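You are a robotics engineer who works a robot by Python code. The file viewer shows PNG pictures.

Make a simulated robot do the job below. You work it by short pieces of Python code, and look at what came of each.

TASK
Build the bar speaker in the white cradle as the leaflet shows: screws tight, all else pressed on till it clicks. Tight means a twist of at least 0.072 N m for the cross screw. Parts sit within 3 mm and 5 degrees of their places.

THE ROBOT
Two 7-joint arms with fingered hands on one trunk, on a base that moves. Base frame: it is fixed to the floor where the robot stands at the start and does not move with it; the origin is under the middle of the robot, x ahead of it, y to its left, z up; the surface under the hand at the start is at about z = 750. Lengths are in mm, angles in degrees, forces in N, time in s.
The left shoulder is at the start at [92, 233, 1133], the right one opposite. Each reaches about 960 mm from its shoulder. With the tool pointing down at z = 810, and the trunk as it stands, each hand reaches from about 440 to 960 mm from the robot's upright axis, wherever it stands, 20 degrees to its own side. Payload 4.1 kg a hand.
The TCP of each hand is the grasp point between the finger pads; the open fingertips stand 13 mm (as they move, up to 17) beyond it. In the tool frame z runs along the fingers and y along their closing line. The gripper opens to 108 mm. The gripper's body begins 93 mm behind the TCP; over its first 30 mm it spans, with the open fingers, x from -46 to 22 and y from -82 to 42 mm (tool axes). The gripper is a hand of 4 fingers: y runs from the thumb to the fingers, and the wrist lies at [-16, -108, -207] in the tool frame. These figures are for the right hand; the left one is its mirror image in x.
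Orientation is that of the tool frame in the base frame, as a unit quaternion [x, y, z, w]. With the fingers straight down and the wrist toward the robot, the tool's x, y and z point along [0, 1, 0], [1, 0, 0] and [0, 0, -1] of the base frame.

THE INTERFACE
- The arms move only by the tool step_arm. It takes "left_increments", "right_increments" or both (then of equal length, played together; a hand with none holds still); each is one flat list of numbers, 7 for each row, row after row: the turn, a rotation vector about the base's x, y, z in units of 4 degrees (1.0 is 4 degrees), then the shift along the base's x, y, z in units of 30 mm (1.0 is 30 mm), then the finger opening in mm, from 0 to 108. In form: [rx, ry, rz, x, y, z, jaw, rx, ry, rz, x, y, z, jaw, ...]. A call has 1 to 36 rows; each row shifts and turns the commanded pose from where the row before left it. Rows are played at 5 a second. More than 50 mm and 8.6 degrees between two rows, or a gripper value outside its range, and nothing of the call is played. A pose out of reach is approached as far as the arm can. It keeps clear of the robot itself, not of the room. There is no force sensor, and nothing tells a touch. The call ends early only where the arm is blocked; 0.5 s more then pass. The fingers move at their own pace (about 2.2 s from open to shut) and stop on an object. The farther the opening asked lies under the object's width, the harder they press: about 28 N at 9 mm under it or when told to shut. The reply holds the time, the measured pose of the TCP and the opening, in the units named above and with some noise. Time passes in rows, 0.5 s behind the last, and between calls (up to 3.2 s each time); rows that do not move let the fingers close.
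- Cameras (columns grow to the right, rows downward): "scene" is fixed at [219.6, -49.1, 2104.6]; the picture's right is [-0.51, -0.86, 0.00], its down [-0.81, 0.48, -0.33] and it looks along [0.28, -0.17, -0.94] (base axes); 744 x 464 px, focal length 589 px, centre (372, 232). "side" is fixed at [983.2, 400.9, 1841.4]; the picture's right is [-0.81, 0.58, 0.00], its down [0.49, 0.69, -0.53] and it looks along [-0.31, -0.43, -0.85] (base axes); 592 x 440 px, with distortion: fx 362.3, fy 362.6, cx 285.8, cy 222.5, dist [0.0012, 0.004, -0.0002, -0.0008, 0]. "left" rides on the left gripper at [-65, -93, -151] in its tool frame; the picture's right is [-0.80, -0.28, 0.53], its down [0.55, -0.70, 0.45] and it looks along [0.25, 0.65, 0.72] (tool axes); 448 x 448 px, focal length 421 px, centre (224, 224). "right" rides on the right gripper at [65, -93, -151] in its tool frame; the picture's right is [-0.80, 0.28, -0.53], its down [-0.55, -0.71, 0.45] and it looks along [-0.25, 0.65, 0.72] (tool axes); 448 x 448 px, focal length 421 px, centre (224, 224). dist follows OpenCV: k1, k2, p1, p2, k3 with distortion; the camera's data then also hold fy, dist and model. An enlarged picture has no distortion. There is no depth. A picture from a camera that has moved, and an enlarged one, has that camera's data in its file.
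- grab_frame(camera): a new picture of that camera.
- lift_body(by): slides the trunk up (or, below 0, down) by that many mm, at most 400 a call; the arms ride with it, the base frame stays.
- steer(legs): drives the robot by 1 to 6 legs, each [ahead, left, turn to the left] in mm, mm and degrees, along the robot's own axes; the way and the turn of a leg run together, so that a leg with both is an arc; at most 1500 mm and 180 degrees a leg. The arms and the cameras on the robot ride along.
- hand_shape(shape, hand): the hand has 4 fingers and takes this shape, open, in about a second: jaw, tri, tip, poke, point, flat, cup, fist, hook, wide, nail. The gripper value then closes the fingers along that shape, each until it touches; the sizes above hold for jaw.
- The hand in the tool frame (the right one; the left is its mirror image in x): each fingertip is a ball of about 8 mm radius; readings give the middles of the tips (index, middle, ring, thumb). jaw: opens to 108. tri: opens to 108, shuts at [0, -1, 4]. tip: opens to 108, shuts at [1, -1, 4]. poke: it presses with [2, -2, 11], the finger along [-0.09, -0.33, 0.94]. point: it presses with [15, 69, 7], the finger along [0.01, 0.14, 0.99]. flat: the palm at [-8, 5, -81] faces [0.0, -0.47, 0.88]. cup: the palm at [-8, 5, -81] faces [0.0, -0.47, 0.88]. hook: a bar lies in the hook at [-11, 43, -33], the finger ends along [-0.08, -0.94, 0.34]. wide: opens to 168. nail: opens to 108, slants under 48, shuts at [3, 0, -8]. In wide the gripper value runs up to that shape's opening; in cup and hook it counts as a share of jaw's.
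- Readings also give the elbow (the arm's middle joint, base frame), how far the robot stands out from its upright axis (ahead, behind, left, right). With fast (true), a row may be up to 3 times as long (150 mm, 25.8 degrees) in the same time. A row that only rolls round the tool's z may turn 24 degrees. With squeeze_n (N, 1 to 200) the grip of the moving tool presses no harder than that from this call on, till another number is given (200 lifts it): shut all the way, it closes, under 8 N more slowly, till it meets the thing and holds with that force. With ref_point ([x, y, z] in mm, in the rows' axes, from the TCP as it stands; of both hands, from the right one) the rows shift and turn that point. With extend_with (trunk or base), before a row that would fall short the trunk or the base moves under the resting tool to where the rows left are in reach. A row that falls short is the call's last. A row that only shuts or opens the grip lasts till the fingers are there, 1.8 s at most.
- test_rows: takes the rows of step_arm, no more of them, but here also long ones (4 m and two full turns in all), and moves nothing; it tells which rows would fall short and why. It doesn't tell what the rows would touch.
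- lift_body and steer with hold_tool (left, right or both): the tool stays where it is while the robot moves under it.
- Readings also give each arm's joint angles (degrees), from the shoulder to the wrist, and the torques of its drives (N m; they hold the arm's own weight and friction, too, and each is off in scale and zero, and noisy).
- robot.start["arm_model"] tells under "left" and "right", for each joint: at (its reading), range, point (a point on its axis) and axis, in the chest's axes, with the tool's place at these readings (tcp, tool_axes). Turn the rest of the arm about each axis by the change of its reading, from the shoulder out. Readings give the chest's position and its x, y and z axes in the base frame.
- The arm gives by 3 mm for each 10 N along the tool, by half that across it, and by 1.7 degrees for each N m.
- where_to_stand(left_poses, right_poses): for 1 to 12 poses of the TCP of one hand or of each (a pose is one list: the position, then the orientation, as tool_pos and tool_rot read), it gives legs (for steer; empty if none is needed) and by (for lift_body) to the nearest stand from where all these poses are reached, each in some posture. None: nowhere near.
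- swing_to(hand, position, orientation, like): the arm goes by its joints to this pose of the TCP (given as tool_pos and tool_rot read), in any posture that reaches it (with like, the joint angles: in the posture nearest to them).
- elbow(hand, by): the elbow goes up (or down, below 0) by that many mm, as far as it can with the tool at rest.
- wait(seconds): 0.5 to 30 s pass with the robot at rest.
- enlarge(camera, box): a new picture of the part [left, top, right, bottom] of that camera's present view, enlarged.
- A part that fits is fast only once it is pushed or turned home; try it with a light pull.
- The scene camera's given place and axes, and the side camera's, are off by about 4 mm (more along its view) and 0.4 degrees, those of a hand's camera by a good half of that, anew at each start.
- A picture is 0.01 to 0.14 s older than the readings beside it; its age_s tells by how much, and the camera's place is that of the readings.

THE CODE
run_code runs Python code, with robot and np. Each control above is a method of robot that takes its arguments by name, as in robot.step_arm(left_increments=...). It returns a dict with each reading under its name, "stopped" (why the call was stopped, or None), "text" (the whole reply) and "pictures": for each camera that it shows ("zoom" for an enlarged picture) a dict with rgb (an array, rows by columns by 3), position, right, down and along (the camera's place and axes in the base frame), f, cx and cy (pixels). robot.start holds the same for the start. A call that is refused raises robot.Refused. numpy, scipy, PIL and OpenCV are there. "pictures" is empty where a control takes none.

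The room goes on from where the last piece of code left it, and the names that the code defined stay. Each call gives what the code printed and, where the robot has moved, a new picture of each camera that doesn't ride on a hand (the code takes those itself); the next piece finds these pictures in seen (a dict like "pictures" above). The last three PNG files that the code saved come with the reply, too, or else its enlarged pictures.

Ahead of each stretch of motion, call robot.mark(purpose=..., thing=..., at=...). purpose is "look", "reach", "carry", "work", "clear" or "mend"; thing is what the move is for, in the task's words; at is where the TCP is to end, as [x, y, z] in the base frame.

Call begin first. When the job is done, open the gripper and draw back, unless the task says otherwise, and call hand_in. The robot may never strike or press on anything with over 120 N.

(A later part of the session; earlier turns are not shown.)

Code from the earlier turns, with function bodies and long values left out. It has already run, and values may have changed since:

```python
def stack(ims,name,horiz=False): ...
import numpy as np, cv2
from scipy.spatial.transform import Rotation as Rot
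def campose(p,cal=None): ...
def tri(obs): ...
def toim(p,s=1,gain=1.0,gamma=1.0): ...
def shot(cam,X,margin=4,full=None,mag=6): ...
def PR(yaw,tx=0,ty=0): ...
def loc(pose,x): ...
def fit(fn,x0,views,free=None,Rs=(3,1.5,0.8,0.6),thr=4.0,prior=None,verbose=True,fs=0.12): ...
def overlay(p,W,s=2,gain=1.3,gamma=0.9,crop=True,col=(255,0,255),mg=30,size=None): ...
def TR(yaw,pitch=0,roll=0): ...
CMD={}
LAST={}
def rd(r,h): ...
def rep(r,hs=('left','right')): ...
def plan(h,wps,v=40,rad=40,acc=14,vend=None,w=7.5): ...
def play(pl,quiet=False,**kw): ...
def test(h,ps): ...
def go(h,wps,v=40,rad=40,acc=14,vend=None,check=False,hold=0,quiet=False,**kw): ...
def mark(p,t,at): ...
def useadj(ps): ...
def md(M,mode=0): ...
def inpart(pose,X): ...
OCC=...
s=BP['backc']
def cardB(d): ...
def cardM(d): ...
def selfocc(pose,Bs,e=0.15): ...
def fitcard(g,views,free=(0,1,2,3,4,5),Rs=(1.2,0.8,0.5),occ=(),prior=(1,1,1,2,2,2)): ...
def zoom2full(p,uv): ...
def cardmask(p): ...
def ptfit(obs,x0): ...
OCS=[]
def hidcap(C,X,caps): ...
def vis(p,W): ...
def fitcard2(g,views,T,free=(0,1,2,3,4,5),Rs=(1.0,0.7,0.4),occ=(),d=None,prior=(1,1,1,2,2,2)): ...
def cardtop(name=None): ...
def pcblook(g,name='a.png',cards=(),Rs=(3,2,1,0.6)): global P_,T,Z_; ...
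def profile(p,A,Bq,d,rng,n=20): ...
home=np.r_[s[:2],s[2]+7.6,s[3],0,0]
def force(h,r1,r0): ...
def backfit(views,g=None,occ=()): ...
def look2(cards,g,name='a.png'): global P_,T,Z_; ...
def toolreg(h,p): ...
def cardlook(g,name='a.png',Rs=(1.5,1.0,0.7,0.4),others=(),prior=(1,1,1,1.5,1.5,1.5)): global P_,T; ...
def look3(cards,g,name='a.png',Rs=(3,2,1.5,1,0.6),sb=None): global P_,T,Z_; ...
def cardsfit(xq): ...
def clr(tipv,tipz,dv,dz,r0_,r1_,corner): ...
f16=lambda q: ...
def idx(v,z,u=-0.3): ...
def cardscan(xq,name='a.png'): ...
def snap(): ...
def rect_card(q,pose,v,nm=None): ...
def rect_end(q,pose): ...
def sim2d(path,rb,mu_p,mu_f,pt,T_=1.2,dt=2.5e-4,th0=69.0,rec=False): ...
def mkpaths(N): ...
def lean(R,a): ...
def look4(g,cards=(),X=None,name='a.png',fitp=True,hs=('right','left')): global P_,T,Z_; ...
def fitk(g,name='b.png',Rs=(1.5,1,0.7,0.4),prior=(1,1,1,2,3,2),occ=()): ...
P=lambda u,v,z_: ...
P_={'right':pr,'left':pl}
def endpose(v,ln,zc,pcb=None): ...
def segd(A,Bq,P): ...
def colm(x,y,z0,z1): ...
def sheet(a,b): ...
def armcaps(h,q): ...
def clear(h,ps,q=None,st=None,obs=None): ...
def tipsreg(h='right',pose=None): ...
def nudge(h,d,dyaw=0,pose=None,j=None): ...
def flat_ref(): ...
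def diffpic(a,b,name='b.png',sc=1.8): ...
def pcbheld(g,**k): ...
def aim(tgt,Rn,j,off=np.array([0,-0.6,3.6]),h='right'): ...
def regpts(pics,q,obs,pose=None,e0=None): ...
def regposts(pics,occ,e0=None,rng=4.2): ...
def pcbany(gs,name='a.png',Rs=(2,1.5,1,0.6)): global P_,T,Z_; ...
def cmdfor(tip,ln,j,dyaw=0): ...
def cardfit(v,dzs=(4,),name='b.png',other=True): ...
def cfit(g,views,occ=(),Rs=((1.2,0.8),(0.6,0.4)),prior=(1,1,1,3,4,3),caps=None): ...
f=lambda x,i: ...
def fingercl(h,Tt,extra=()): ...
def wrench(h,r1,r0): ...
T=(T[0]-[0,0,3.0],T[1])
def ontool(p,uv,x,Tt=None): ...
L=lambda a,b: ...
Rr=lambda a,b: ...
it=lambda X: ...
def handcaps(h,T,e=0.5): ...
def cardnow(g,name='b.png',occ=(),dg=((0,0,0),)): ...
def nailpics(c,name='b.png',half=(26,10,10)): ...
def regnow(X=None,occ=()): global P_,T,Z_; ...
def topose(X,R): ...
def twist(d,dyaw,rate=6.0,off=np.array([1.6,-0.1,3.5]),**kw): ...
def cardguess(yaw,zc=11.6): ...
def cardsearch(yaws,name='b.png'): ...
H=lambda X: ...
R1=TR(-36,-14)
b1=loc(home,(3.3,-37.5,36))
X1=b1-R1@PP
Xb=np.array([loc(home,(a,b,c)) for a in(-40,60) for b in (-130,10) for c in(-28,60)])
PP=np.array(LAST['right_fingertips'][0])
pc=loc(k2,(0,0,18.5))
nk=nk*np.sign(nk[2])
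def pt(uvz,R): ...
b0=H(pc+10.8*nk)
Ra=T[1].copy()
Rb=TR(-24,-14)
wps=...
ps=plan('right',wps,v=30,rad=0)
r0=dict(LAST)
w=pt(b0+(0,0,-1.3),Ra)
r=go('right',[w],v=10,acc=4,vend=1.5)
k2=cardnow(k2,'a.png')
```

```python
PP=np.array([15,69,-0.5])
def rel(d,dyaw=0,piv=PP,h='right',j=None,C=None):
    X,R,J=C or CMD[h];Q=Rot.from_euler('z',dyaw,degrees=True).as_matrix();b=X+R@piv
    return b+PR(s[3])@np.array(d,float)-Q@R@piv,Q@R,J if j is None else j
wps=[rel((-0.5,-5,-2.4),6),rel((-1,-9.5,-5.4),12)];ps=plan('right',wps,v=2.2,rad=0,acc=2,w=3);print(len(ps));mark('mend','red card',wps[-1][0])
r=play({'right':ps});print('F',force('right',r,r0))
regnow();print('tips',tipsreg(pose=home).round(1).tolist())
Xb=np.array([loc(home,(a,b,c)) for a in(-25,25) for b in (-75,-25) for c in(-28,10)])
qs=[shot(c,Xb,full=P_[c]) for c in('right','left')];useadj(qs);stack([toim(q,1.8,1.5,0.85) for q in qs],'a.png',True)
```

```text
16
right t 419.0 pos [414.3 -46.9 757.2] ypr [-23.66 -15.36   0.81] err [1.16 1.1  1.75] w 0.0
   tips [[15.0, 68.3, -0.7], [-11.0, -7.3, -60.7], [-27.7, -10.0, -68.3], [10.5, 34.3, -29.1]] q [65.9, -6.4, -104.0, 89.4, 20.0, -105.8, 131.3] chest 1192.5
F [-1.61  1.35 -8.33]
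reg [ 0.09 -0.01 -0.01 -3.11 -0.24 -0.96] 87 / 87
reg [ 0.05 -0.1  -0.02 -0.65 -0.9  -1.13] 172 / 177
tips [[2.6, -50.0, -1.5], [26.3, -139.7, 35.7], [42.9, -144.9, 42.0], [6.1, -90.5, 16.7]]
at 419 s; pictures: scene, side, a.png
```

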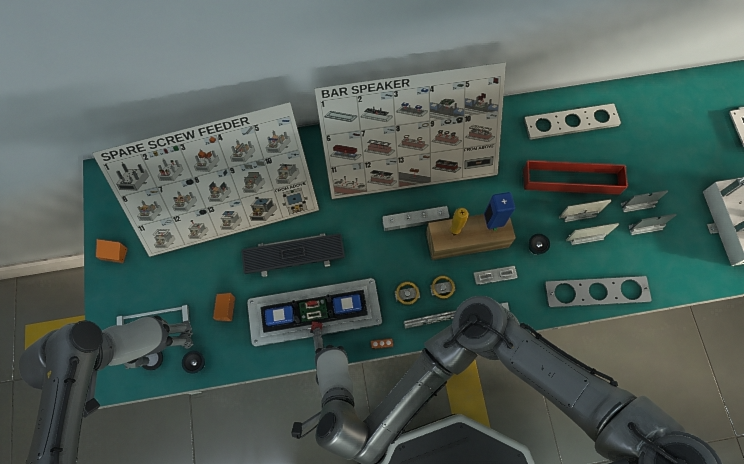

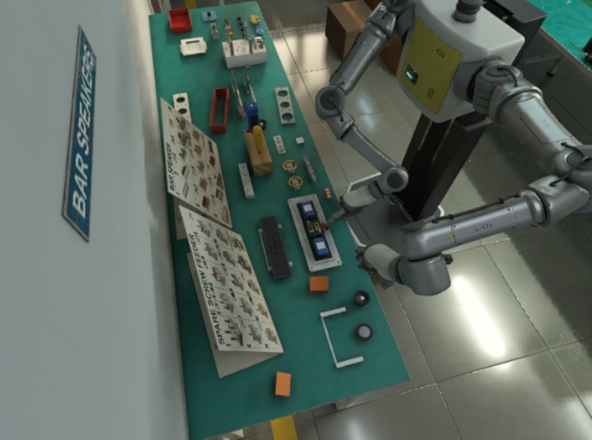

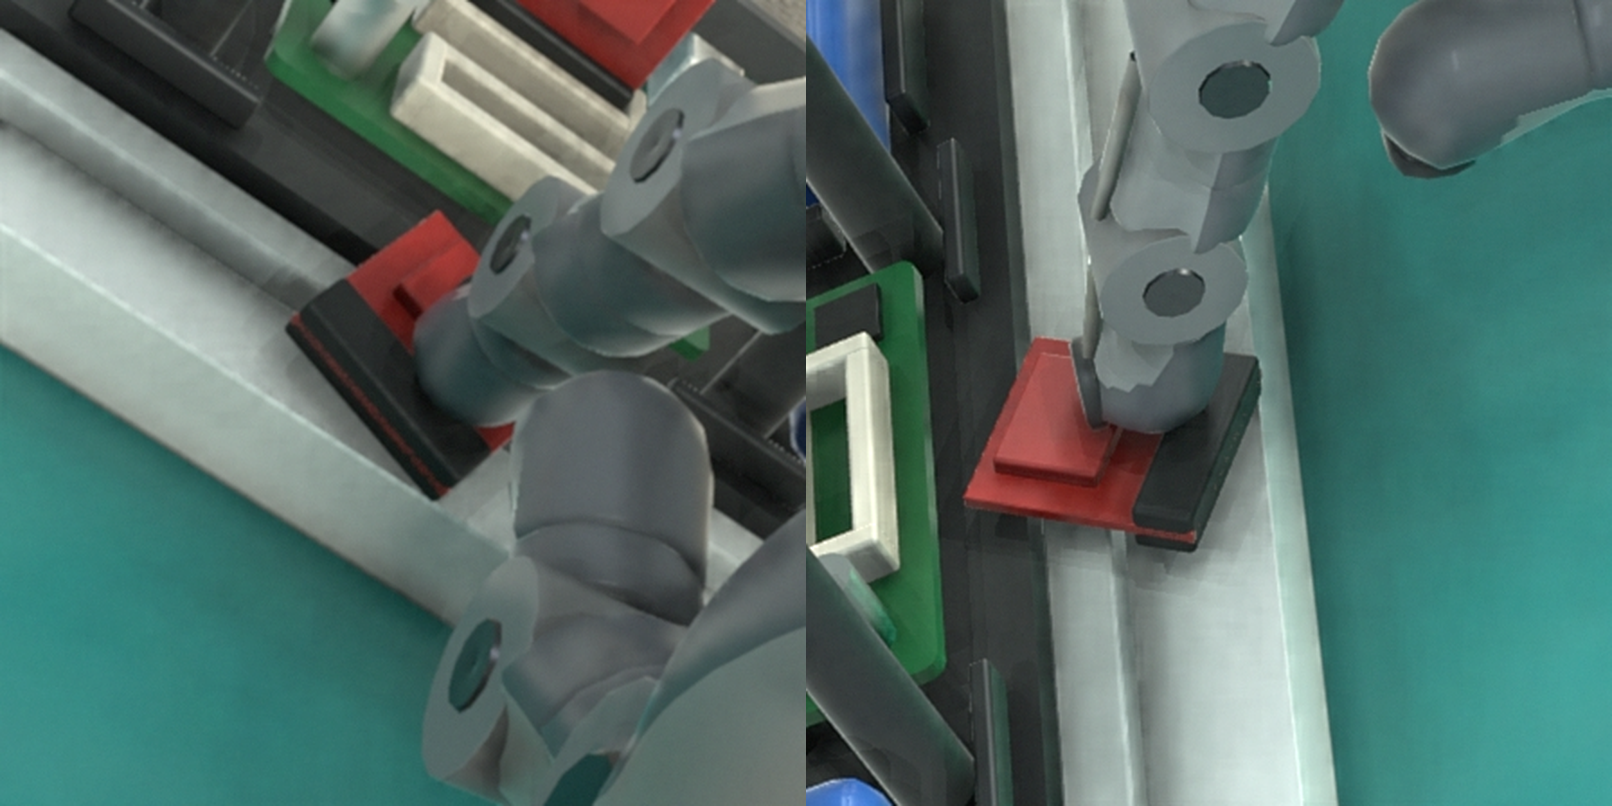

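```python
k2=cardnow(k2,'b.png')
pc=loc(k2,(0,0,19));nk=PR(*k2[3:6])[:,1];nk=nk*np.sign(nk[2]);b0=H(pc+10.8*nk);print(b0)
Ra=TR(-38,-29);off=np.array([0,0,-1.5])
w0=rel((0,0,9));w1=pt(b0+(0,0,5)+off,Ra);ps=plan('right',[w0,w1],v=10,rad=5,acc=5,w=20);print(len(ps),test('right',ps));mark('mend','red card',w1[0])
r0=play({'right':ps});regnow();print('tips',tipsreg(pose=home).round(1).tolist());k2=cardnow(k2,'a.png')
```

```text
[93, 79] [ -3.93 -51.3  -12.81 -15.15 -70.8    9.42]
tips in card [[4.2, -10.2, 7.2], [19.1, -41.1, -21.2]]
[  3.03 -38.38   3.39]
6 right hand would fall short: row 6 (row 6: the arm would meet the robot's body; short by 3.0 mm and 2.0 degrees; the last pose is in reach with the trunk moved by -50.0 mm; with extend_with the robot looks for a place from which the rows are in reach)
right fingertips at the last pose, as now bent (base frame): [[492.0, -64.0, 782.0], [401.0, -25.0, 800.0], [386.0, -34.0, 805.0], [455.0, -39.0, 791.0]]
right t 420.4 pos [430.2 -39.5 751.8] ypr [-35.53 -25.57  -0.82] err [-3.06  0.37  2.66] w 103.7
   tips [[15.7, 67.5, 0.3], [-11.0, -7.3, -60.7], [-27.7, -10.0, -68.3], [10.5, 34.3, -29.1]] q [63.6, -16.9, -106.2, 71.2, 20.8, -113.4, 135.1] chest 1193.6
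reg [ 0.   -0.01  0.02 -0.44 -0.27 -0.42] 78 / 94
reg [ 0.07 -0.04 -0.02 -0.48 -0.91 -1.02] 152 / 163
tips [[2.3, -40.5, 2.4], [4.5, -137.9, 25.6], [19.2, -147.5, 31.5], [-3.4, -83.0, 14.7]]
[94, 95] [ -3.82 -50.11 -12.5  -15.52 -70.57   9.89]
tips in card [[0.3, -10.6, 15.5], [8.4, -36.9, -19.7]]
at 420 s; pictures: scene, side, b.png, a.png
```

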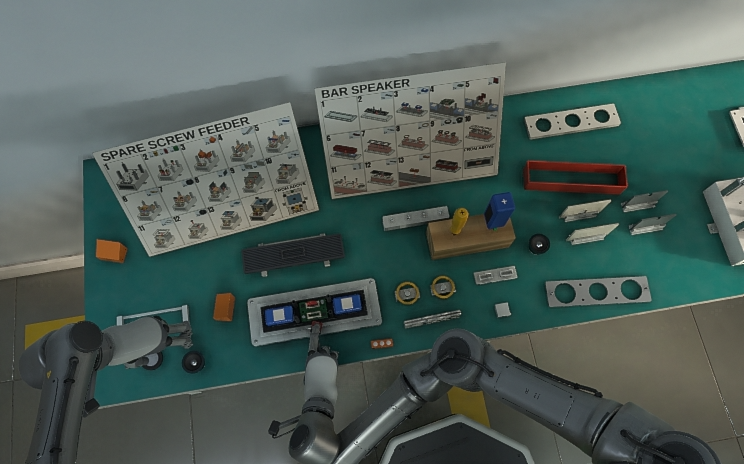

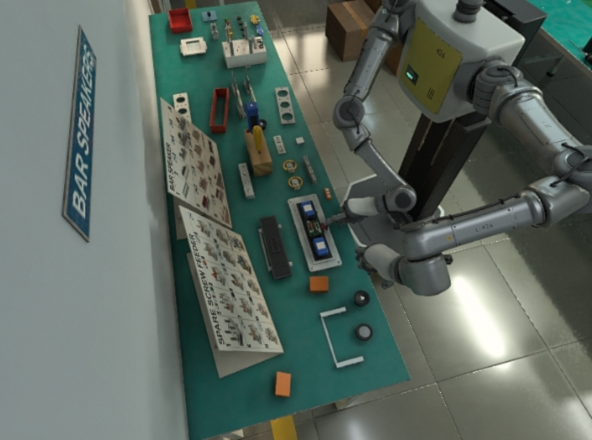

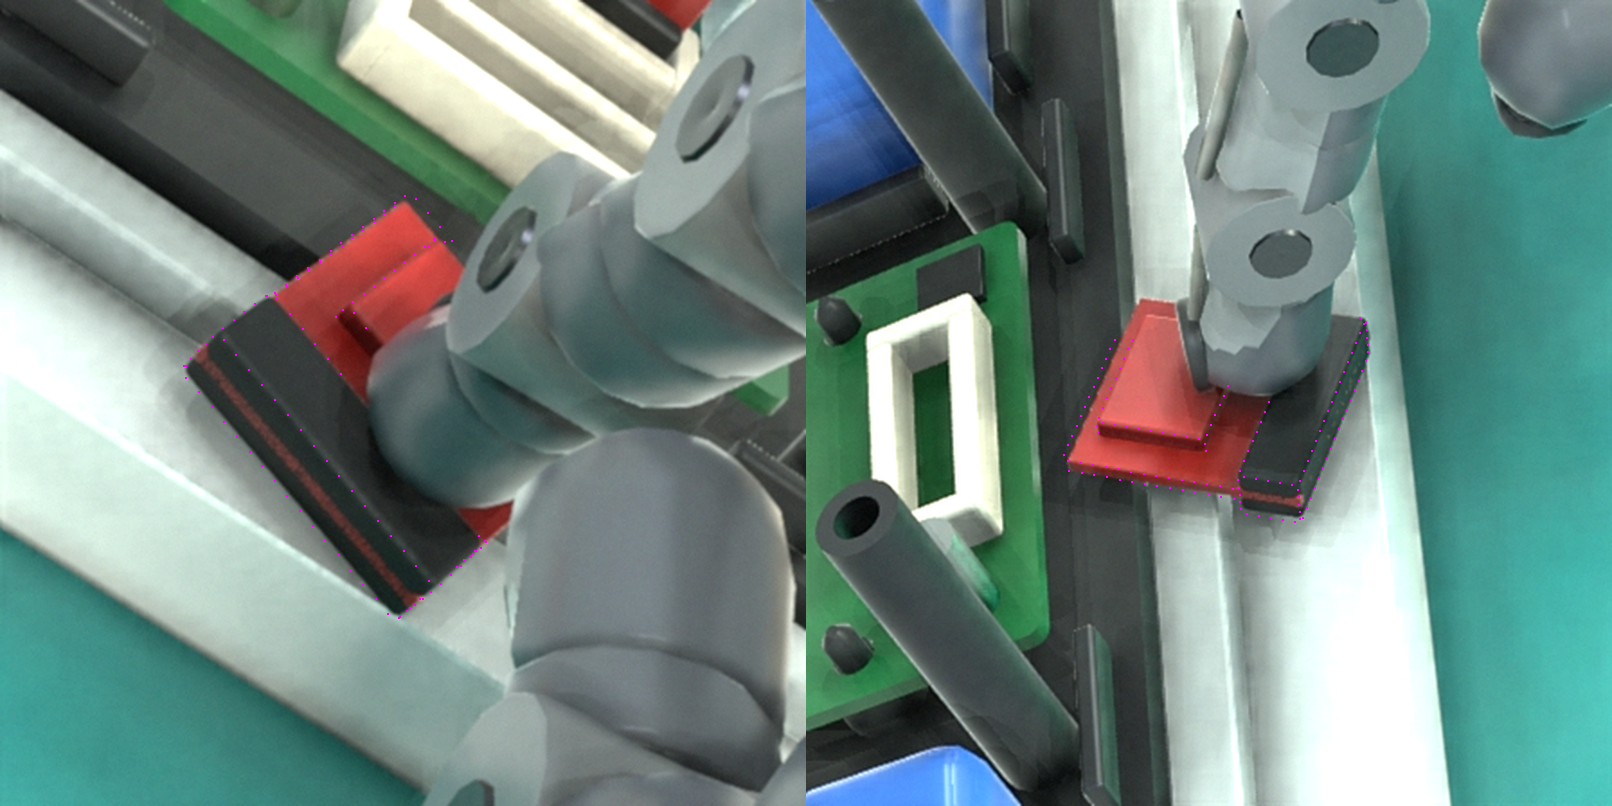

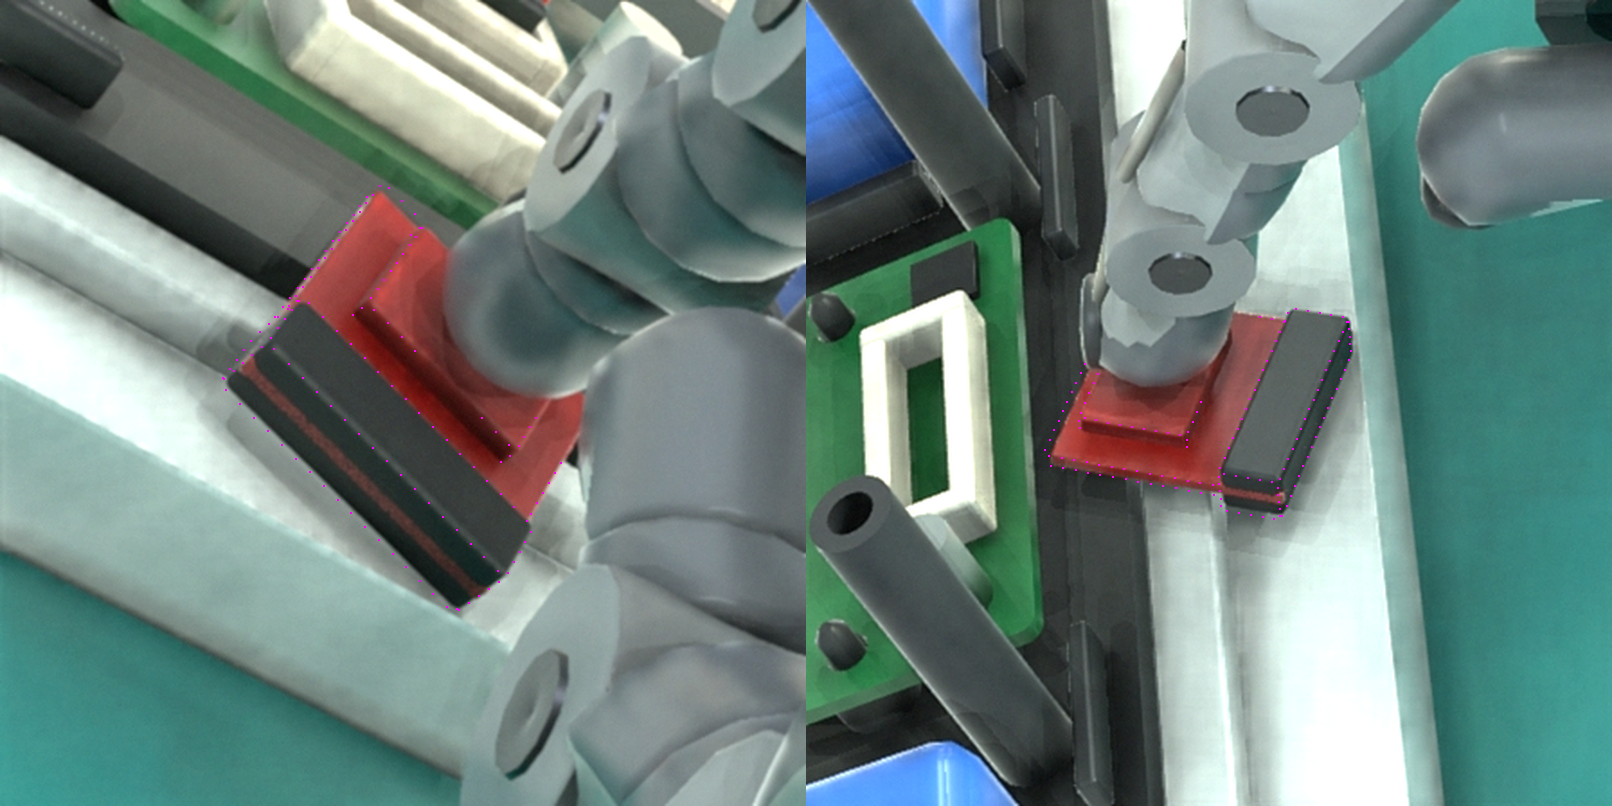

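```python
X_,R_=rd(LAST,'right');CMD['right']=(X_,R_,108)
pc=loc(k2,(0,0,19));nk=PR(*k2[3:6])[:,1];nk=nk*np.sign(nk[2]);b0=H(pc+10.8*nk);print(b0)
for y0,y1 in[(-32,-18),(-28,-14),(-24,-10)]:
  for pit in(-28,):
    wps=[rel((0,0,3)),pt(b0+(0,0,2),TR(y0,pit)),pt(b0+(0,0,-2),TR(y0,pit)),pt((2,-53,-4),TR(y1,pit)),pt((2,-56,15),TR(y1,pit))]
    ps=plan('right',wps,v=6,rad=0,acc=5,w=20);print(y0,len(ps),test('right',ps)[:200])
```

```text
[  3.36 -37.36   3.74]
-32 11 every row is in reach
right fingertips at the last pose, as now bent (base frame): [[474.0, -56.0, 792.0], [377.0, -52.0, 811.0], [366.0, -65.0, 816.0], [432.0, -46.0, 802.0]]
-28 13 every row is in reach
right fingertips at the last pose, as now bent (base frame): [[474.0, -56.0, 792.0], [377.0, -58.0, 811.0], [367.0, -73.0, 816.0], [432.0, -49.0, 802.0]]
-24 14 every row is in reach
right fingertips at the last pose, as now bent (base frame): [[474.0, -56.0, 792.0], [377.0, -65.0, 811.0], [369.0, -80.0, 816.0], [431.0, -53.0, 802.0]]
at 420 s; pictures: scene, side
```

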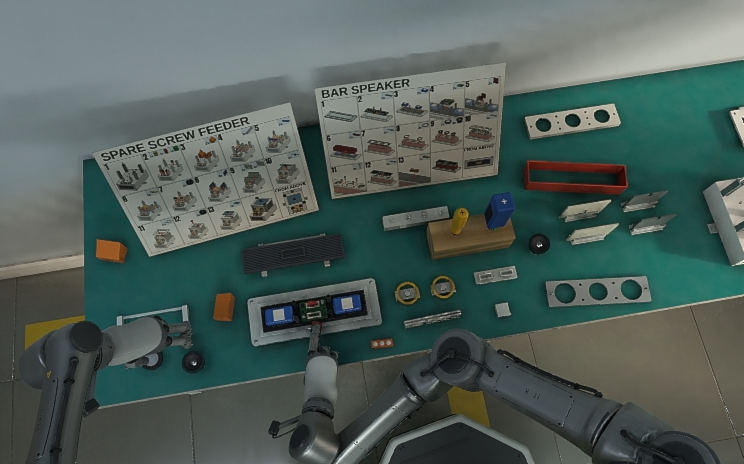

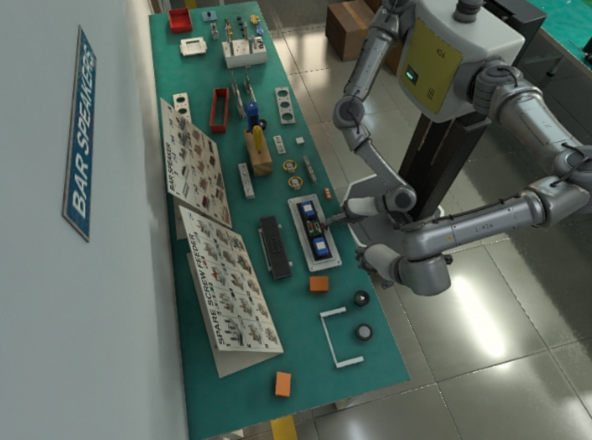

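```python
wps=[rel((0,0,3)),pt(b0+(0,-0.5,2.5),TR(-30,-28))];ps=plan('right',wps,v=6,rad=2,acc=5,w=20);mark('mend','red card',wps[-1][0])
r0=play({'right':ps},quiet=True);regnow();b=tipsreg(pose=home)[0];print('ball',b)
d=b0+(0,0,-1.6)-b;print(d)
r=go('right',[rel(d)],v=3,acc=3,quiet=True);print('F',force('right',r,r0))
ps=plan('right',[rel((-0.3,-4.5,-2.0),6)],v=1.5,rad=0,acc=2,w=3);r=play({'right':ps});print('F',force('right',r,r0))
regnow();print('ball',tipsreg(pose=home)[0]);k2=cardnow(k2,'a.png',dg=((0,0,0),(0,-2,-0.7),(0,-4,-1)))
```

```text
reg [ 0.02 -0.03  0.03 -2.03 -0.26 -1.17] 82 / 88
reg [ 0.08 -0.03 -0.02 -0.45 -0.78 -1.05] 150 / 161
ball [  3.22 -38.19   4.52]
[ 0.14  0.84 -2.38]
F [ 0.04 -0.67 -0.15]
right t 424.0 pos [426.7 -52.  746.9] ypr [-23.77 -28.16   0.16] err [ 0.43 -0.35 -0.12] w 0.2
   tips [[14.6, 67.7, 0.9], [-11.0, -7.3, -60.7], [-27.7, -10.0, -68.3], [10.5, 34.3, -29.1]] q [56.1, -9.7, -105.1, 78.9, 0.8, -109.5, 124.4] chest 1193.0
F [ 0.05 -1.92  0.23]
reg [-0.02 -0.03 -0.01 -0.65 -1.21 -0.45] 72 / 77
reg [ 0.07 -0.04 -0.03 -0.4  -0.87 -1.04] 150 / 161
ball [  3.8  -41.03   0.17]
[81, 103] [ -3.5  -50.5  -12.37 -14.66 -71.48   9.64]
[50, 58] [ -4.22 -52.04 -13.08 -14.56 -71.35  10.2 ]
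[47, 29] [ -5.41 -54.47 -13.08  -9.7  -71.52  17.68]
tips in card [[2.0, -8.7, 14.8], [17.7, -33.3, -19.6]]
at 424 s; pictures: scene, side, a.png
```

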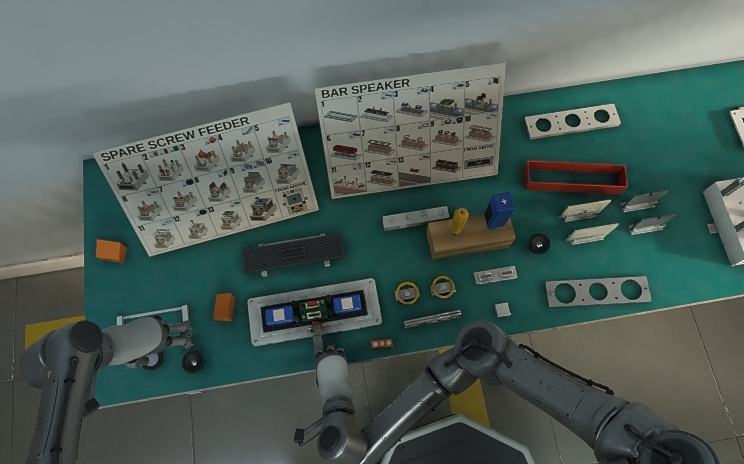

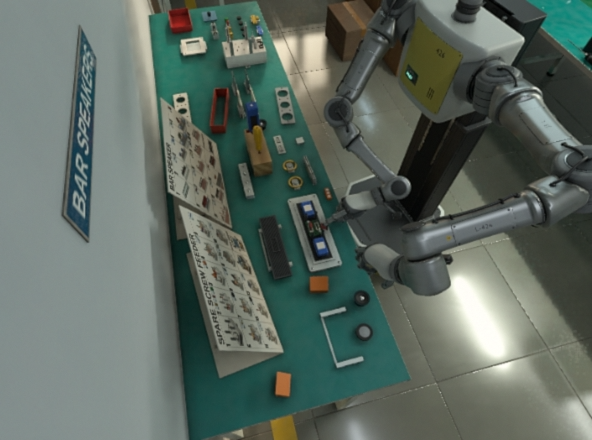

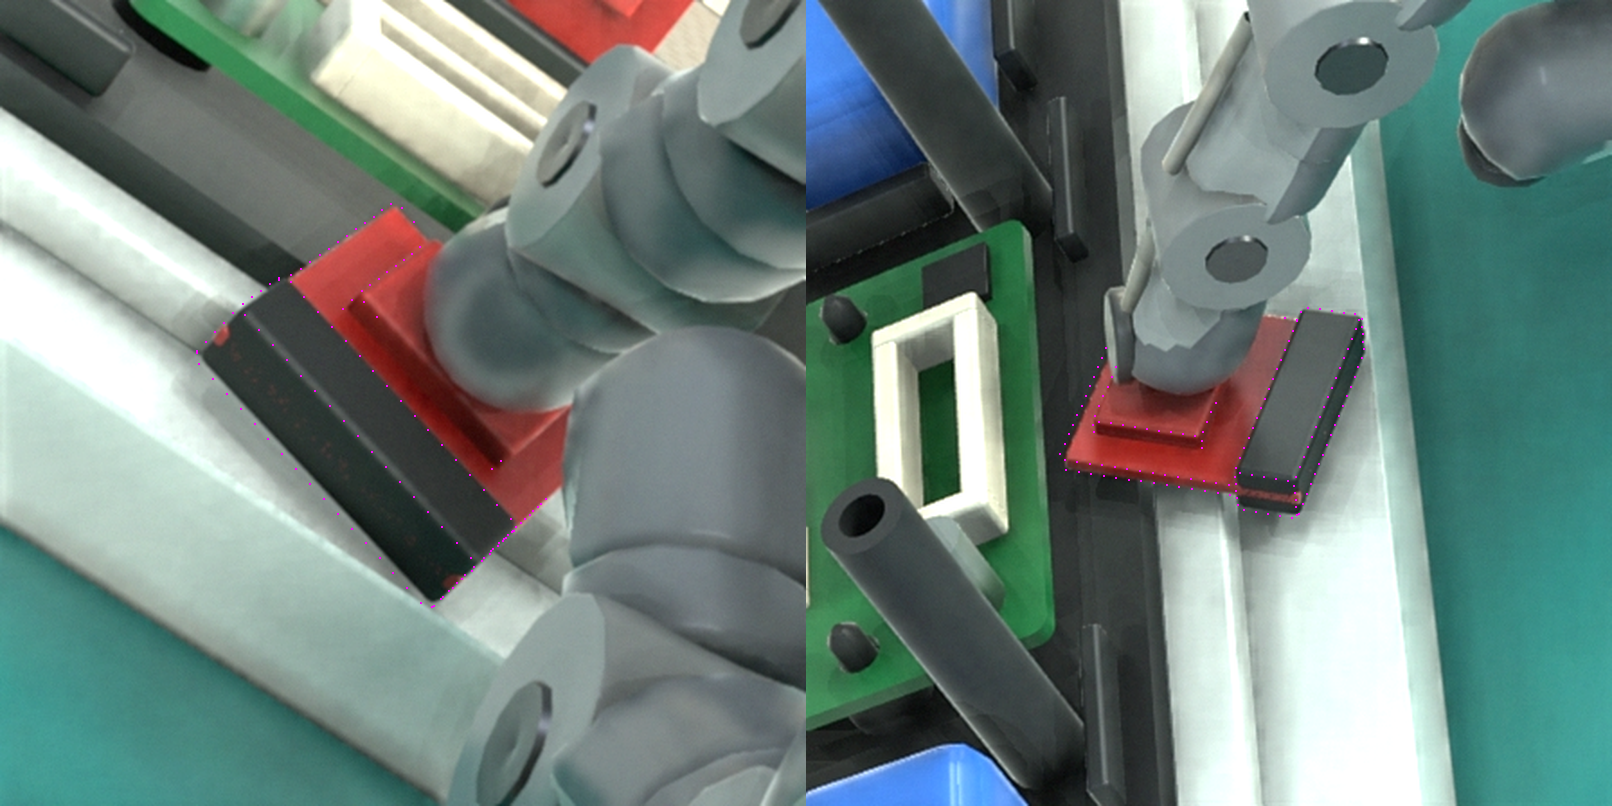

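```python
qr,ql=Z_['c']
def ballfit(g,views,arcs,r=8.0):
    def fn(x,k):
        p=views[k][0];C,R=campose(p);d=x[:3]-C;d/=np.linalg.norm(d);e1=R[:,0]-d*(R[:,0]@d);e1/=np.linalg.norm(e1);e2=np.cross(d,e1)
        a=np.radians(np.linspace(*arcs[k],40))[:,None];return md(np.hstack([x[:3]+x[3]*(np.cos(a)*e1+np.sin(a)*e2),-np.sin(a)*e1+np.cos(a)*e2]))
    OCC[:]=[];OCS[:]=[]
    x,ms=fit(fn,np.r_[g,r],views,range(4),Rs=(1.2,0.8,0.5),prior=(3,3,3,0.3))
    stack([overlay(v[0],fn(x,k),s=1.8,crop=False,gain=1.6) for k,v in enumerate(views)],'a.png',True);return x
g,e=tri([(qr,np.array([513,325])/1.8),(ql,np.array([389,330])/1.8)]);print(H(g),e)
x=ballfit(g,[[qr],[ql]],[(80,215),(-10,130)]);print(H(x[:3]),x[3],'in card',inpart(k2,x[:3]),'in tool',(x[:3]-T[0])@T[1])
```

```text
[  3.12 -40.98   0.22] [0.1 0.1]
[487.1  -64.3  778.77   6.92] inliers [(0, 40, None), (12, 40, 0.04)]
[  3.51 -40.52   0.7 ] 6.9182382890022485 in card [ 1.49 -9.07 15.33] in tool [14.91 68.38  0.67]
at 424 s; pictures: a.png
```

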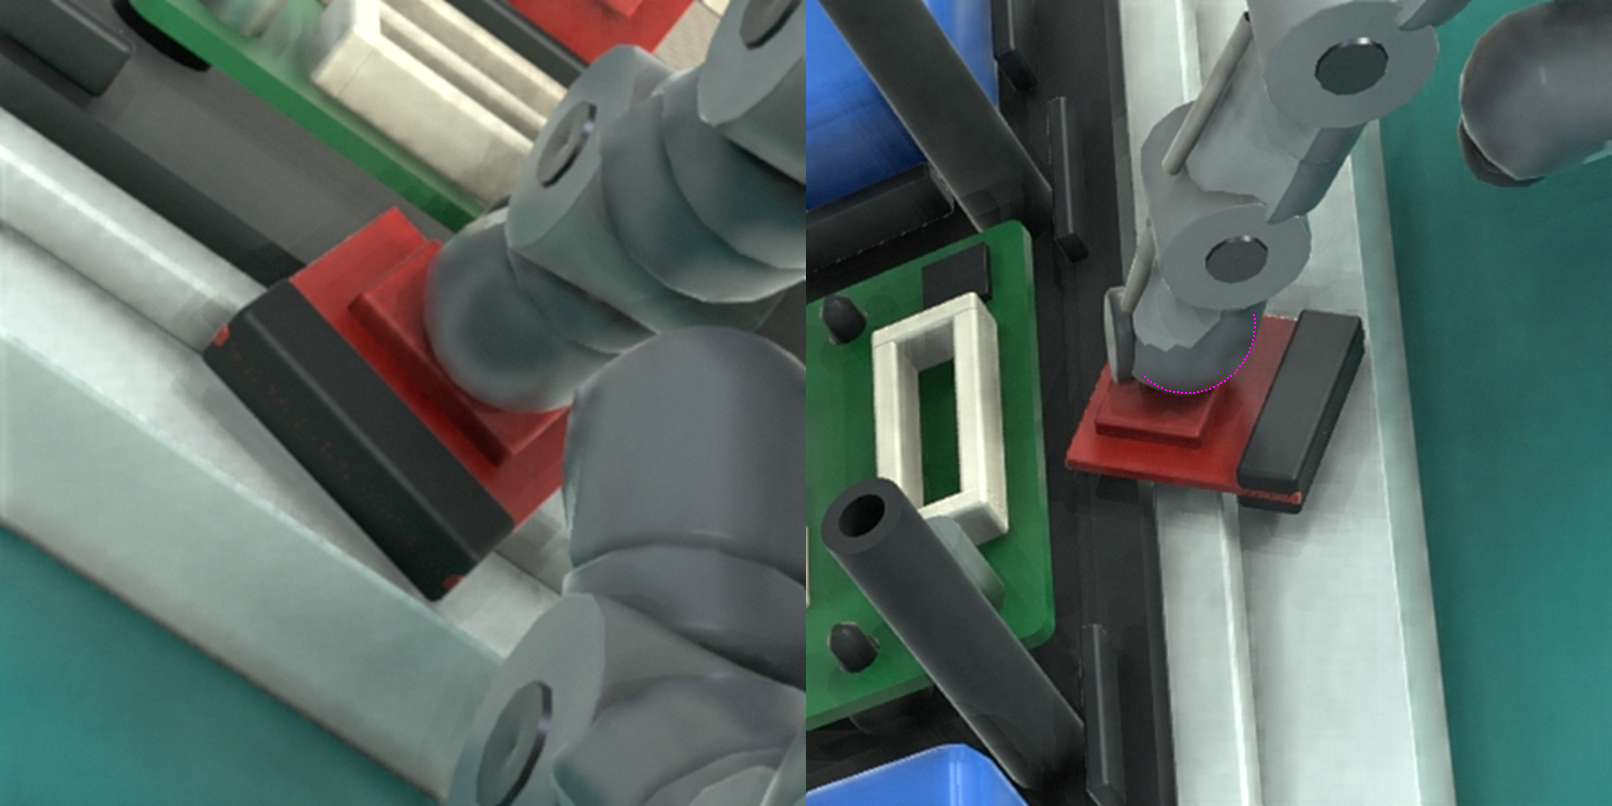

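```python
wps=[rel((0,1.5,2)),rel((0.2,3.6,1.8))];mark('mend','red card',wps[-1][0]);r0=go('right',wps,v=4,rad=1,acc=4,quiet=True)
r=go('right',[rel((0,0.3,-2.8))],v=2,acc=3,quiet=True);print('F',force('right',r,r0))
ps=plan('right',[rel((-0.3,-4.5,-1.9),4)],v=1.5,rad=0,acc=2,w=3);r=play({'right':ps});print('F',force('right',r,r0))
regnow();print('ball',tipsreg(pose=home)[0]);k2=cardnow(k2,'a.png',dg=((0,0,0),(0,-2,-0.7),(0,-4,-1)))
```

```text
F [-0.08 -0.22 -1.8 ]
right t 427.4 pos [426.4 -56.1 745.5] ypr [-20.17 -28.73   0.28] err [ 1.28 -0.45  1.38] w 0.0
   tips [[15.6, 67.8, -1.1], [-11.0, -7.3, -60.7], [-27.7, -10.0, -68.3], [10.5, 34.3, -29.1]] q [54.0, -7.2, -104.5, 81.0, -4.7, -107.1, 121.2] chest 1192.7
F [ 0.7  -3.46 -3.12]
reg [ 0.02 -0.01 -0.02 -0.86 -0.95  0.1 ] 68 / 79
reg [ 0.07 -0.03 -0.03 -0.52 -0.83 -0.98] 150 / 162
ball [  3.76 -42.02   0.45]
[82, 95] [ -3.43 -49.05 -12.21 -14.47 -69.99   9.8 ]
[40, 38] [ -4.44 -51.28 -13.21 -13.15 -68.67  10.33]
[17, 37] [ -4.44 -54.1  -13.38 -16.95 -72.93   9.4 ]
tips in card [[2.7, -9.4, 12.9], [21.6, -32.5, -19.3]]
at 427 s; pictures: scene, side, a.png
```

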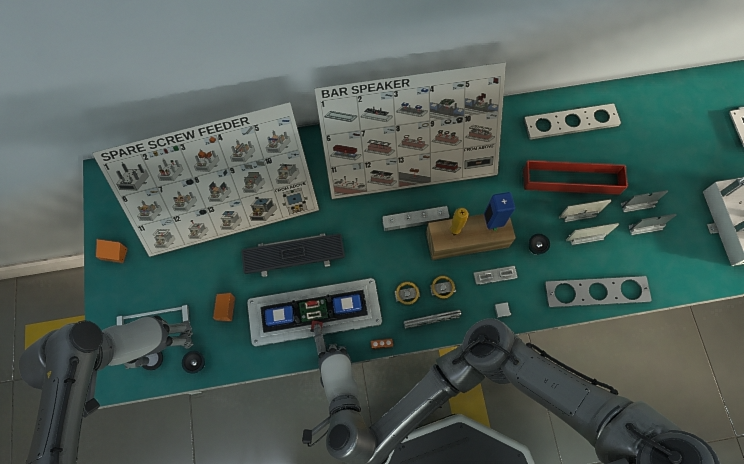

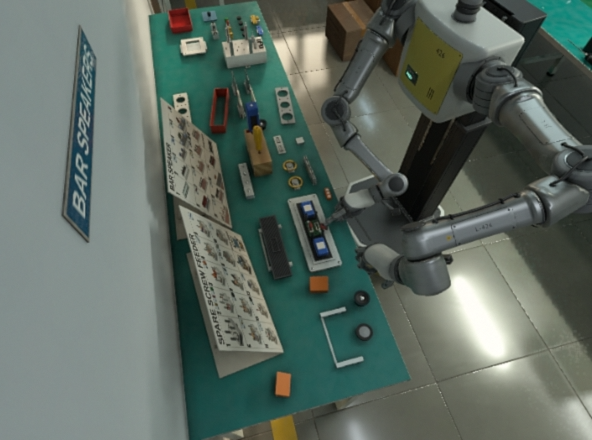

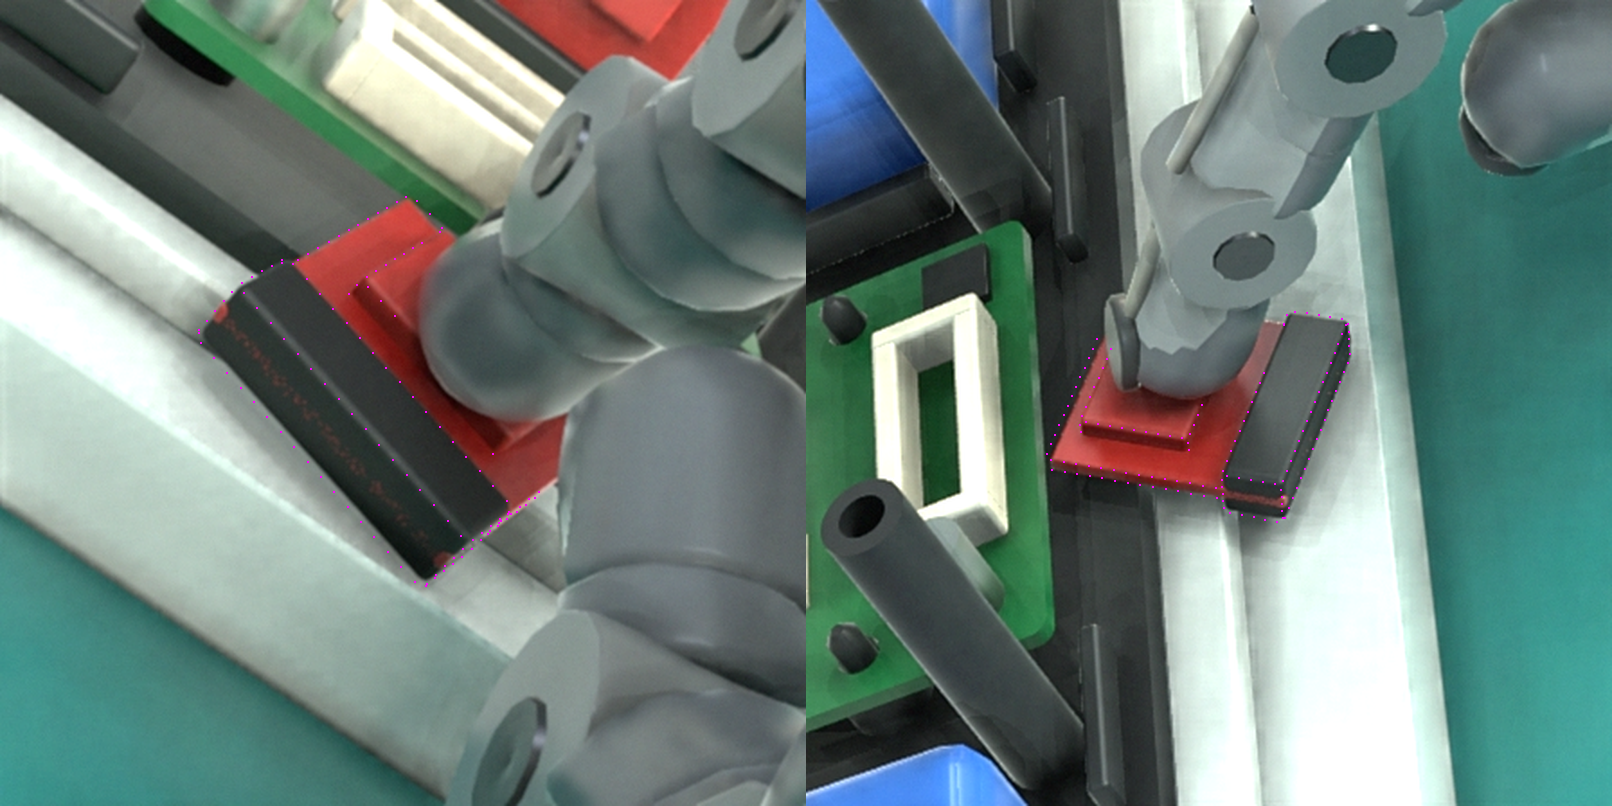

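```python
Xb=np.array([loc(home,(a,b,c)) for a in(-20,50) for b in (-190,-25) for c in(-28,50)])
qs=[shot(c,Xb,full=P_[c]) for c in('right','left')];useadj(qs);stack([toim(q,1.8,1.5,0.85) for q in qs],'a.png',True)
pc=loc(k2,(0,0,19));nk=PR(*k2[3:6])[:,1];nk=nk*np.sign(nk[2]);b0=H(pc+9.7*nk);print(b0)
PP=np.array([15,68.3,0.])
for y0,y1 in[(-26,-16),(-20,-10),(-14,-4)]:
  for pit in(-38,):
    wps=[rel((0,-1,3)),pt(b0+(0,0,2),TR(y0,pit)),pt(b0+(0,0,-2),TR(y0,pit)),pt((2,-53,-4),TR(y1,pit+6)),pt((2,-56,15),TR(y1,pit+6))]
    ps=plan('right',wps,v=6,rad=0,acc=5,w=20);print(y0,len(ps),test('right',ps)[:200])
```

```text
[  3.44 -35.94   3.15]
-26 13 every row is in reach
right fingertips at the last pose, as now bent (base frame): [[474.0, -54.0, 792.0], [375.0, -53.0, 804.0], [365.0, -67.0, 809.0], [431.0, -46.0, 798.0]]
-20 12 every row is in reach
right fingertips at the last pose, as now bent (base frame): [[474.0, -55.0, 792.0], [376.0, -64.0, 804.0], [367.0, -79.0, 809.0], [430.0, -51.0, 798.0]]
-14 13 every row is in reach
right fingertips at the last pose, as now bent (base frame): [[474.0, -55.0, 793.0], [377.0, -74.0, 805.0], [370.0, -90.0, 809.0], [430.0, -56.0, 799.0]]
at 427 s; pictures: scene, side, a.png
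```

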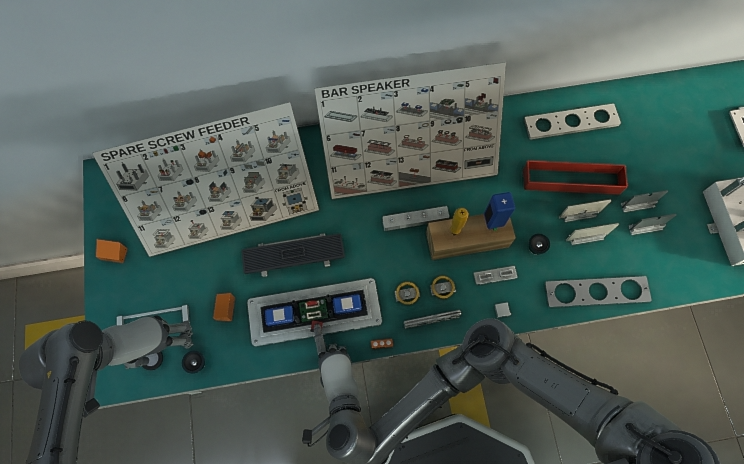

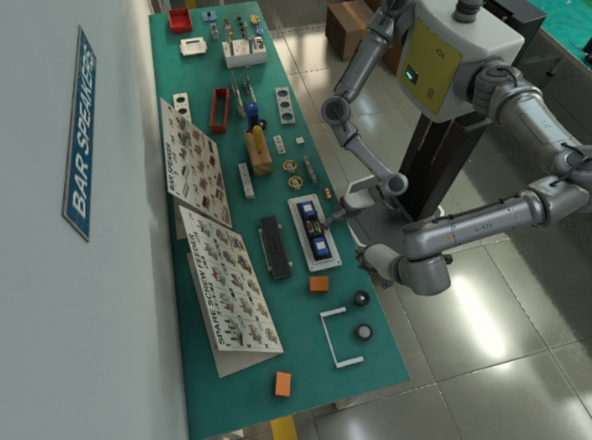

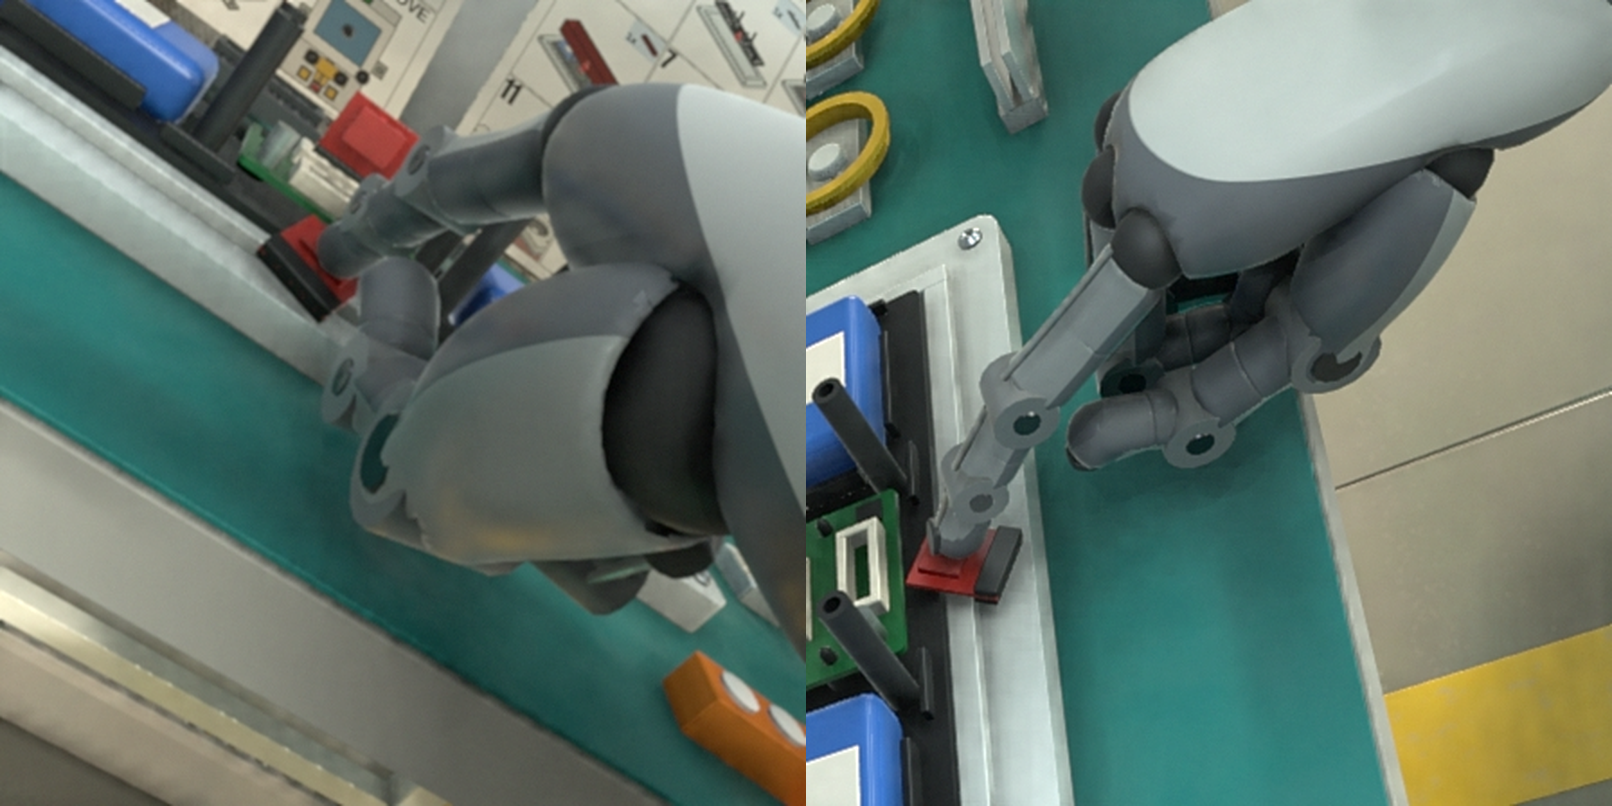

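```python
for n,a,b in[('IP',(343,377),(1199,443)),('MCP',(375,457),(1338,367)),('DIP',(356,203),(980,501)),('PIP',(415,161),(1026,423))]:
    g,e=tri([(qs[0],np.array(a)/1.8),(qs[1],(np.array(b)-(806,0))/1.8)]);print(n,H(g),e,'tool',(g-T[0])@T[1])
```

```text
IP [   4.43 -105.89   -2.48] [0.22 0.22] tool [ 16.4   10.34 -29.13]
MCP [   4.57 -142.53    4.25] [0.13 0.13] tool [ 17.15 -18.59 -52.6 ]
DIP [ -3.41 -52.12  14.18] [0.52 0.52] tool [ 23.06  65.65 -17.88]
PIP [ -2.97 -72.5   32.54] [0.51 0.51] tool [ 23.19  56.56 -43.76]
at 427 s; pictures: none, as the robot has not moved
```

```python
wps=[rel((0,-0.5,4)),pt(b0+(0,-0.5,3),TR(-26,-38))];ps=plan('right',wps,v=6,rad=2,acc=5,w=20);mark('mend','red card',wps[-1][0])
r0=play({'right':ps},quiet=True);regnow();b=H(T[0]+T[1]@PP);print('ball',b)
d=b0+(0,0,-1.8)-b;print(d)
r=go('right',[rel(d)],v=3,acc=3,quiet=True);print('F',force('right',r,r0))
ps=plan('right',[rel((-0.3,-5,-2.0),4)],v=3,rad=0,acc=3,w=5);r=play({'right':ps});print('F',force('right',r,r0))
regnow();print('ball',H(T[0]+T[1]@PP));k2=cardnow(k2,'a.png',dg=((0,0,0),(0,-2,-0.7),(0,-4,-1)))
```

```text
reg [-0.07 -0.01 -0.03  0.26 -1.83 -0.52] 49 / 59
reg [ 0.07 -0.02 -0.04 -1.19 -0.63 -1.17] 148 / 160
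ball [  2.73 -36.67   4.92]
[ 0.71  0.73 -3.57]
F [ 0.37  0.77 -1.34]
right t 431.4 pos [432.7 -56.1 736.1] ypr [-22.15 -37.83   0.01] err [ 1.22 -0.36  0.37] w 0.1
   tips [[15.2, 68.6, -1.2], [-11.0, -7.3, -60.7], [-27.7, -10.0, -68.3], [10.5, 34.3, -29.1]] q [45.8, -10.7, -103.0, 69.5, -19.8, -106.3, 117.6] chest 1192.7
F [ 0.69 -1.19 -1.68]
reg [ 0.18 -0.04  0.    0.3  -1.45 -1.35] 37 / 42
reg [ 0.07 -0.04 -0.05 -1.2  -0.58 -0.94] 146 / 158
ball [  3.21 -40.33  -0.05]
[55, 99] [ -3.41 -48.85 -11.92 -13.55 -69.5   10.42]
[59, 44] [ -4.37 -50.5  -12.08 -14.37 -69.2    9.74]
[35, 25] [ -5.26 -53.89 -11.71 -18.84 -74.71   9.16]
tips in card [[1.6, -9.3, 13.7], [19.7, -26.4, -23.1]]
at 431 s; pictures: scene, side, a.png
```

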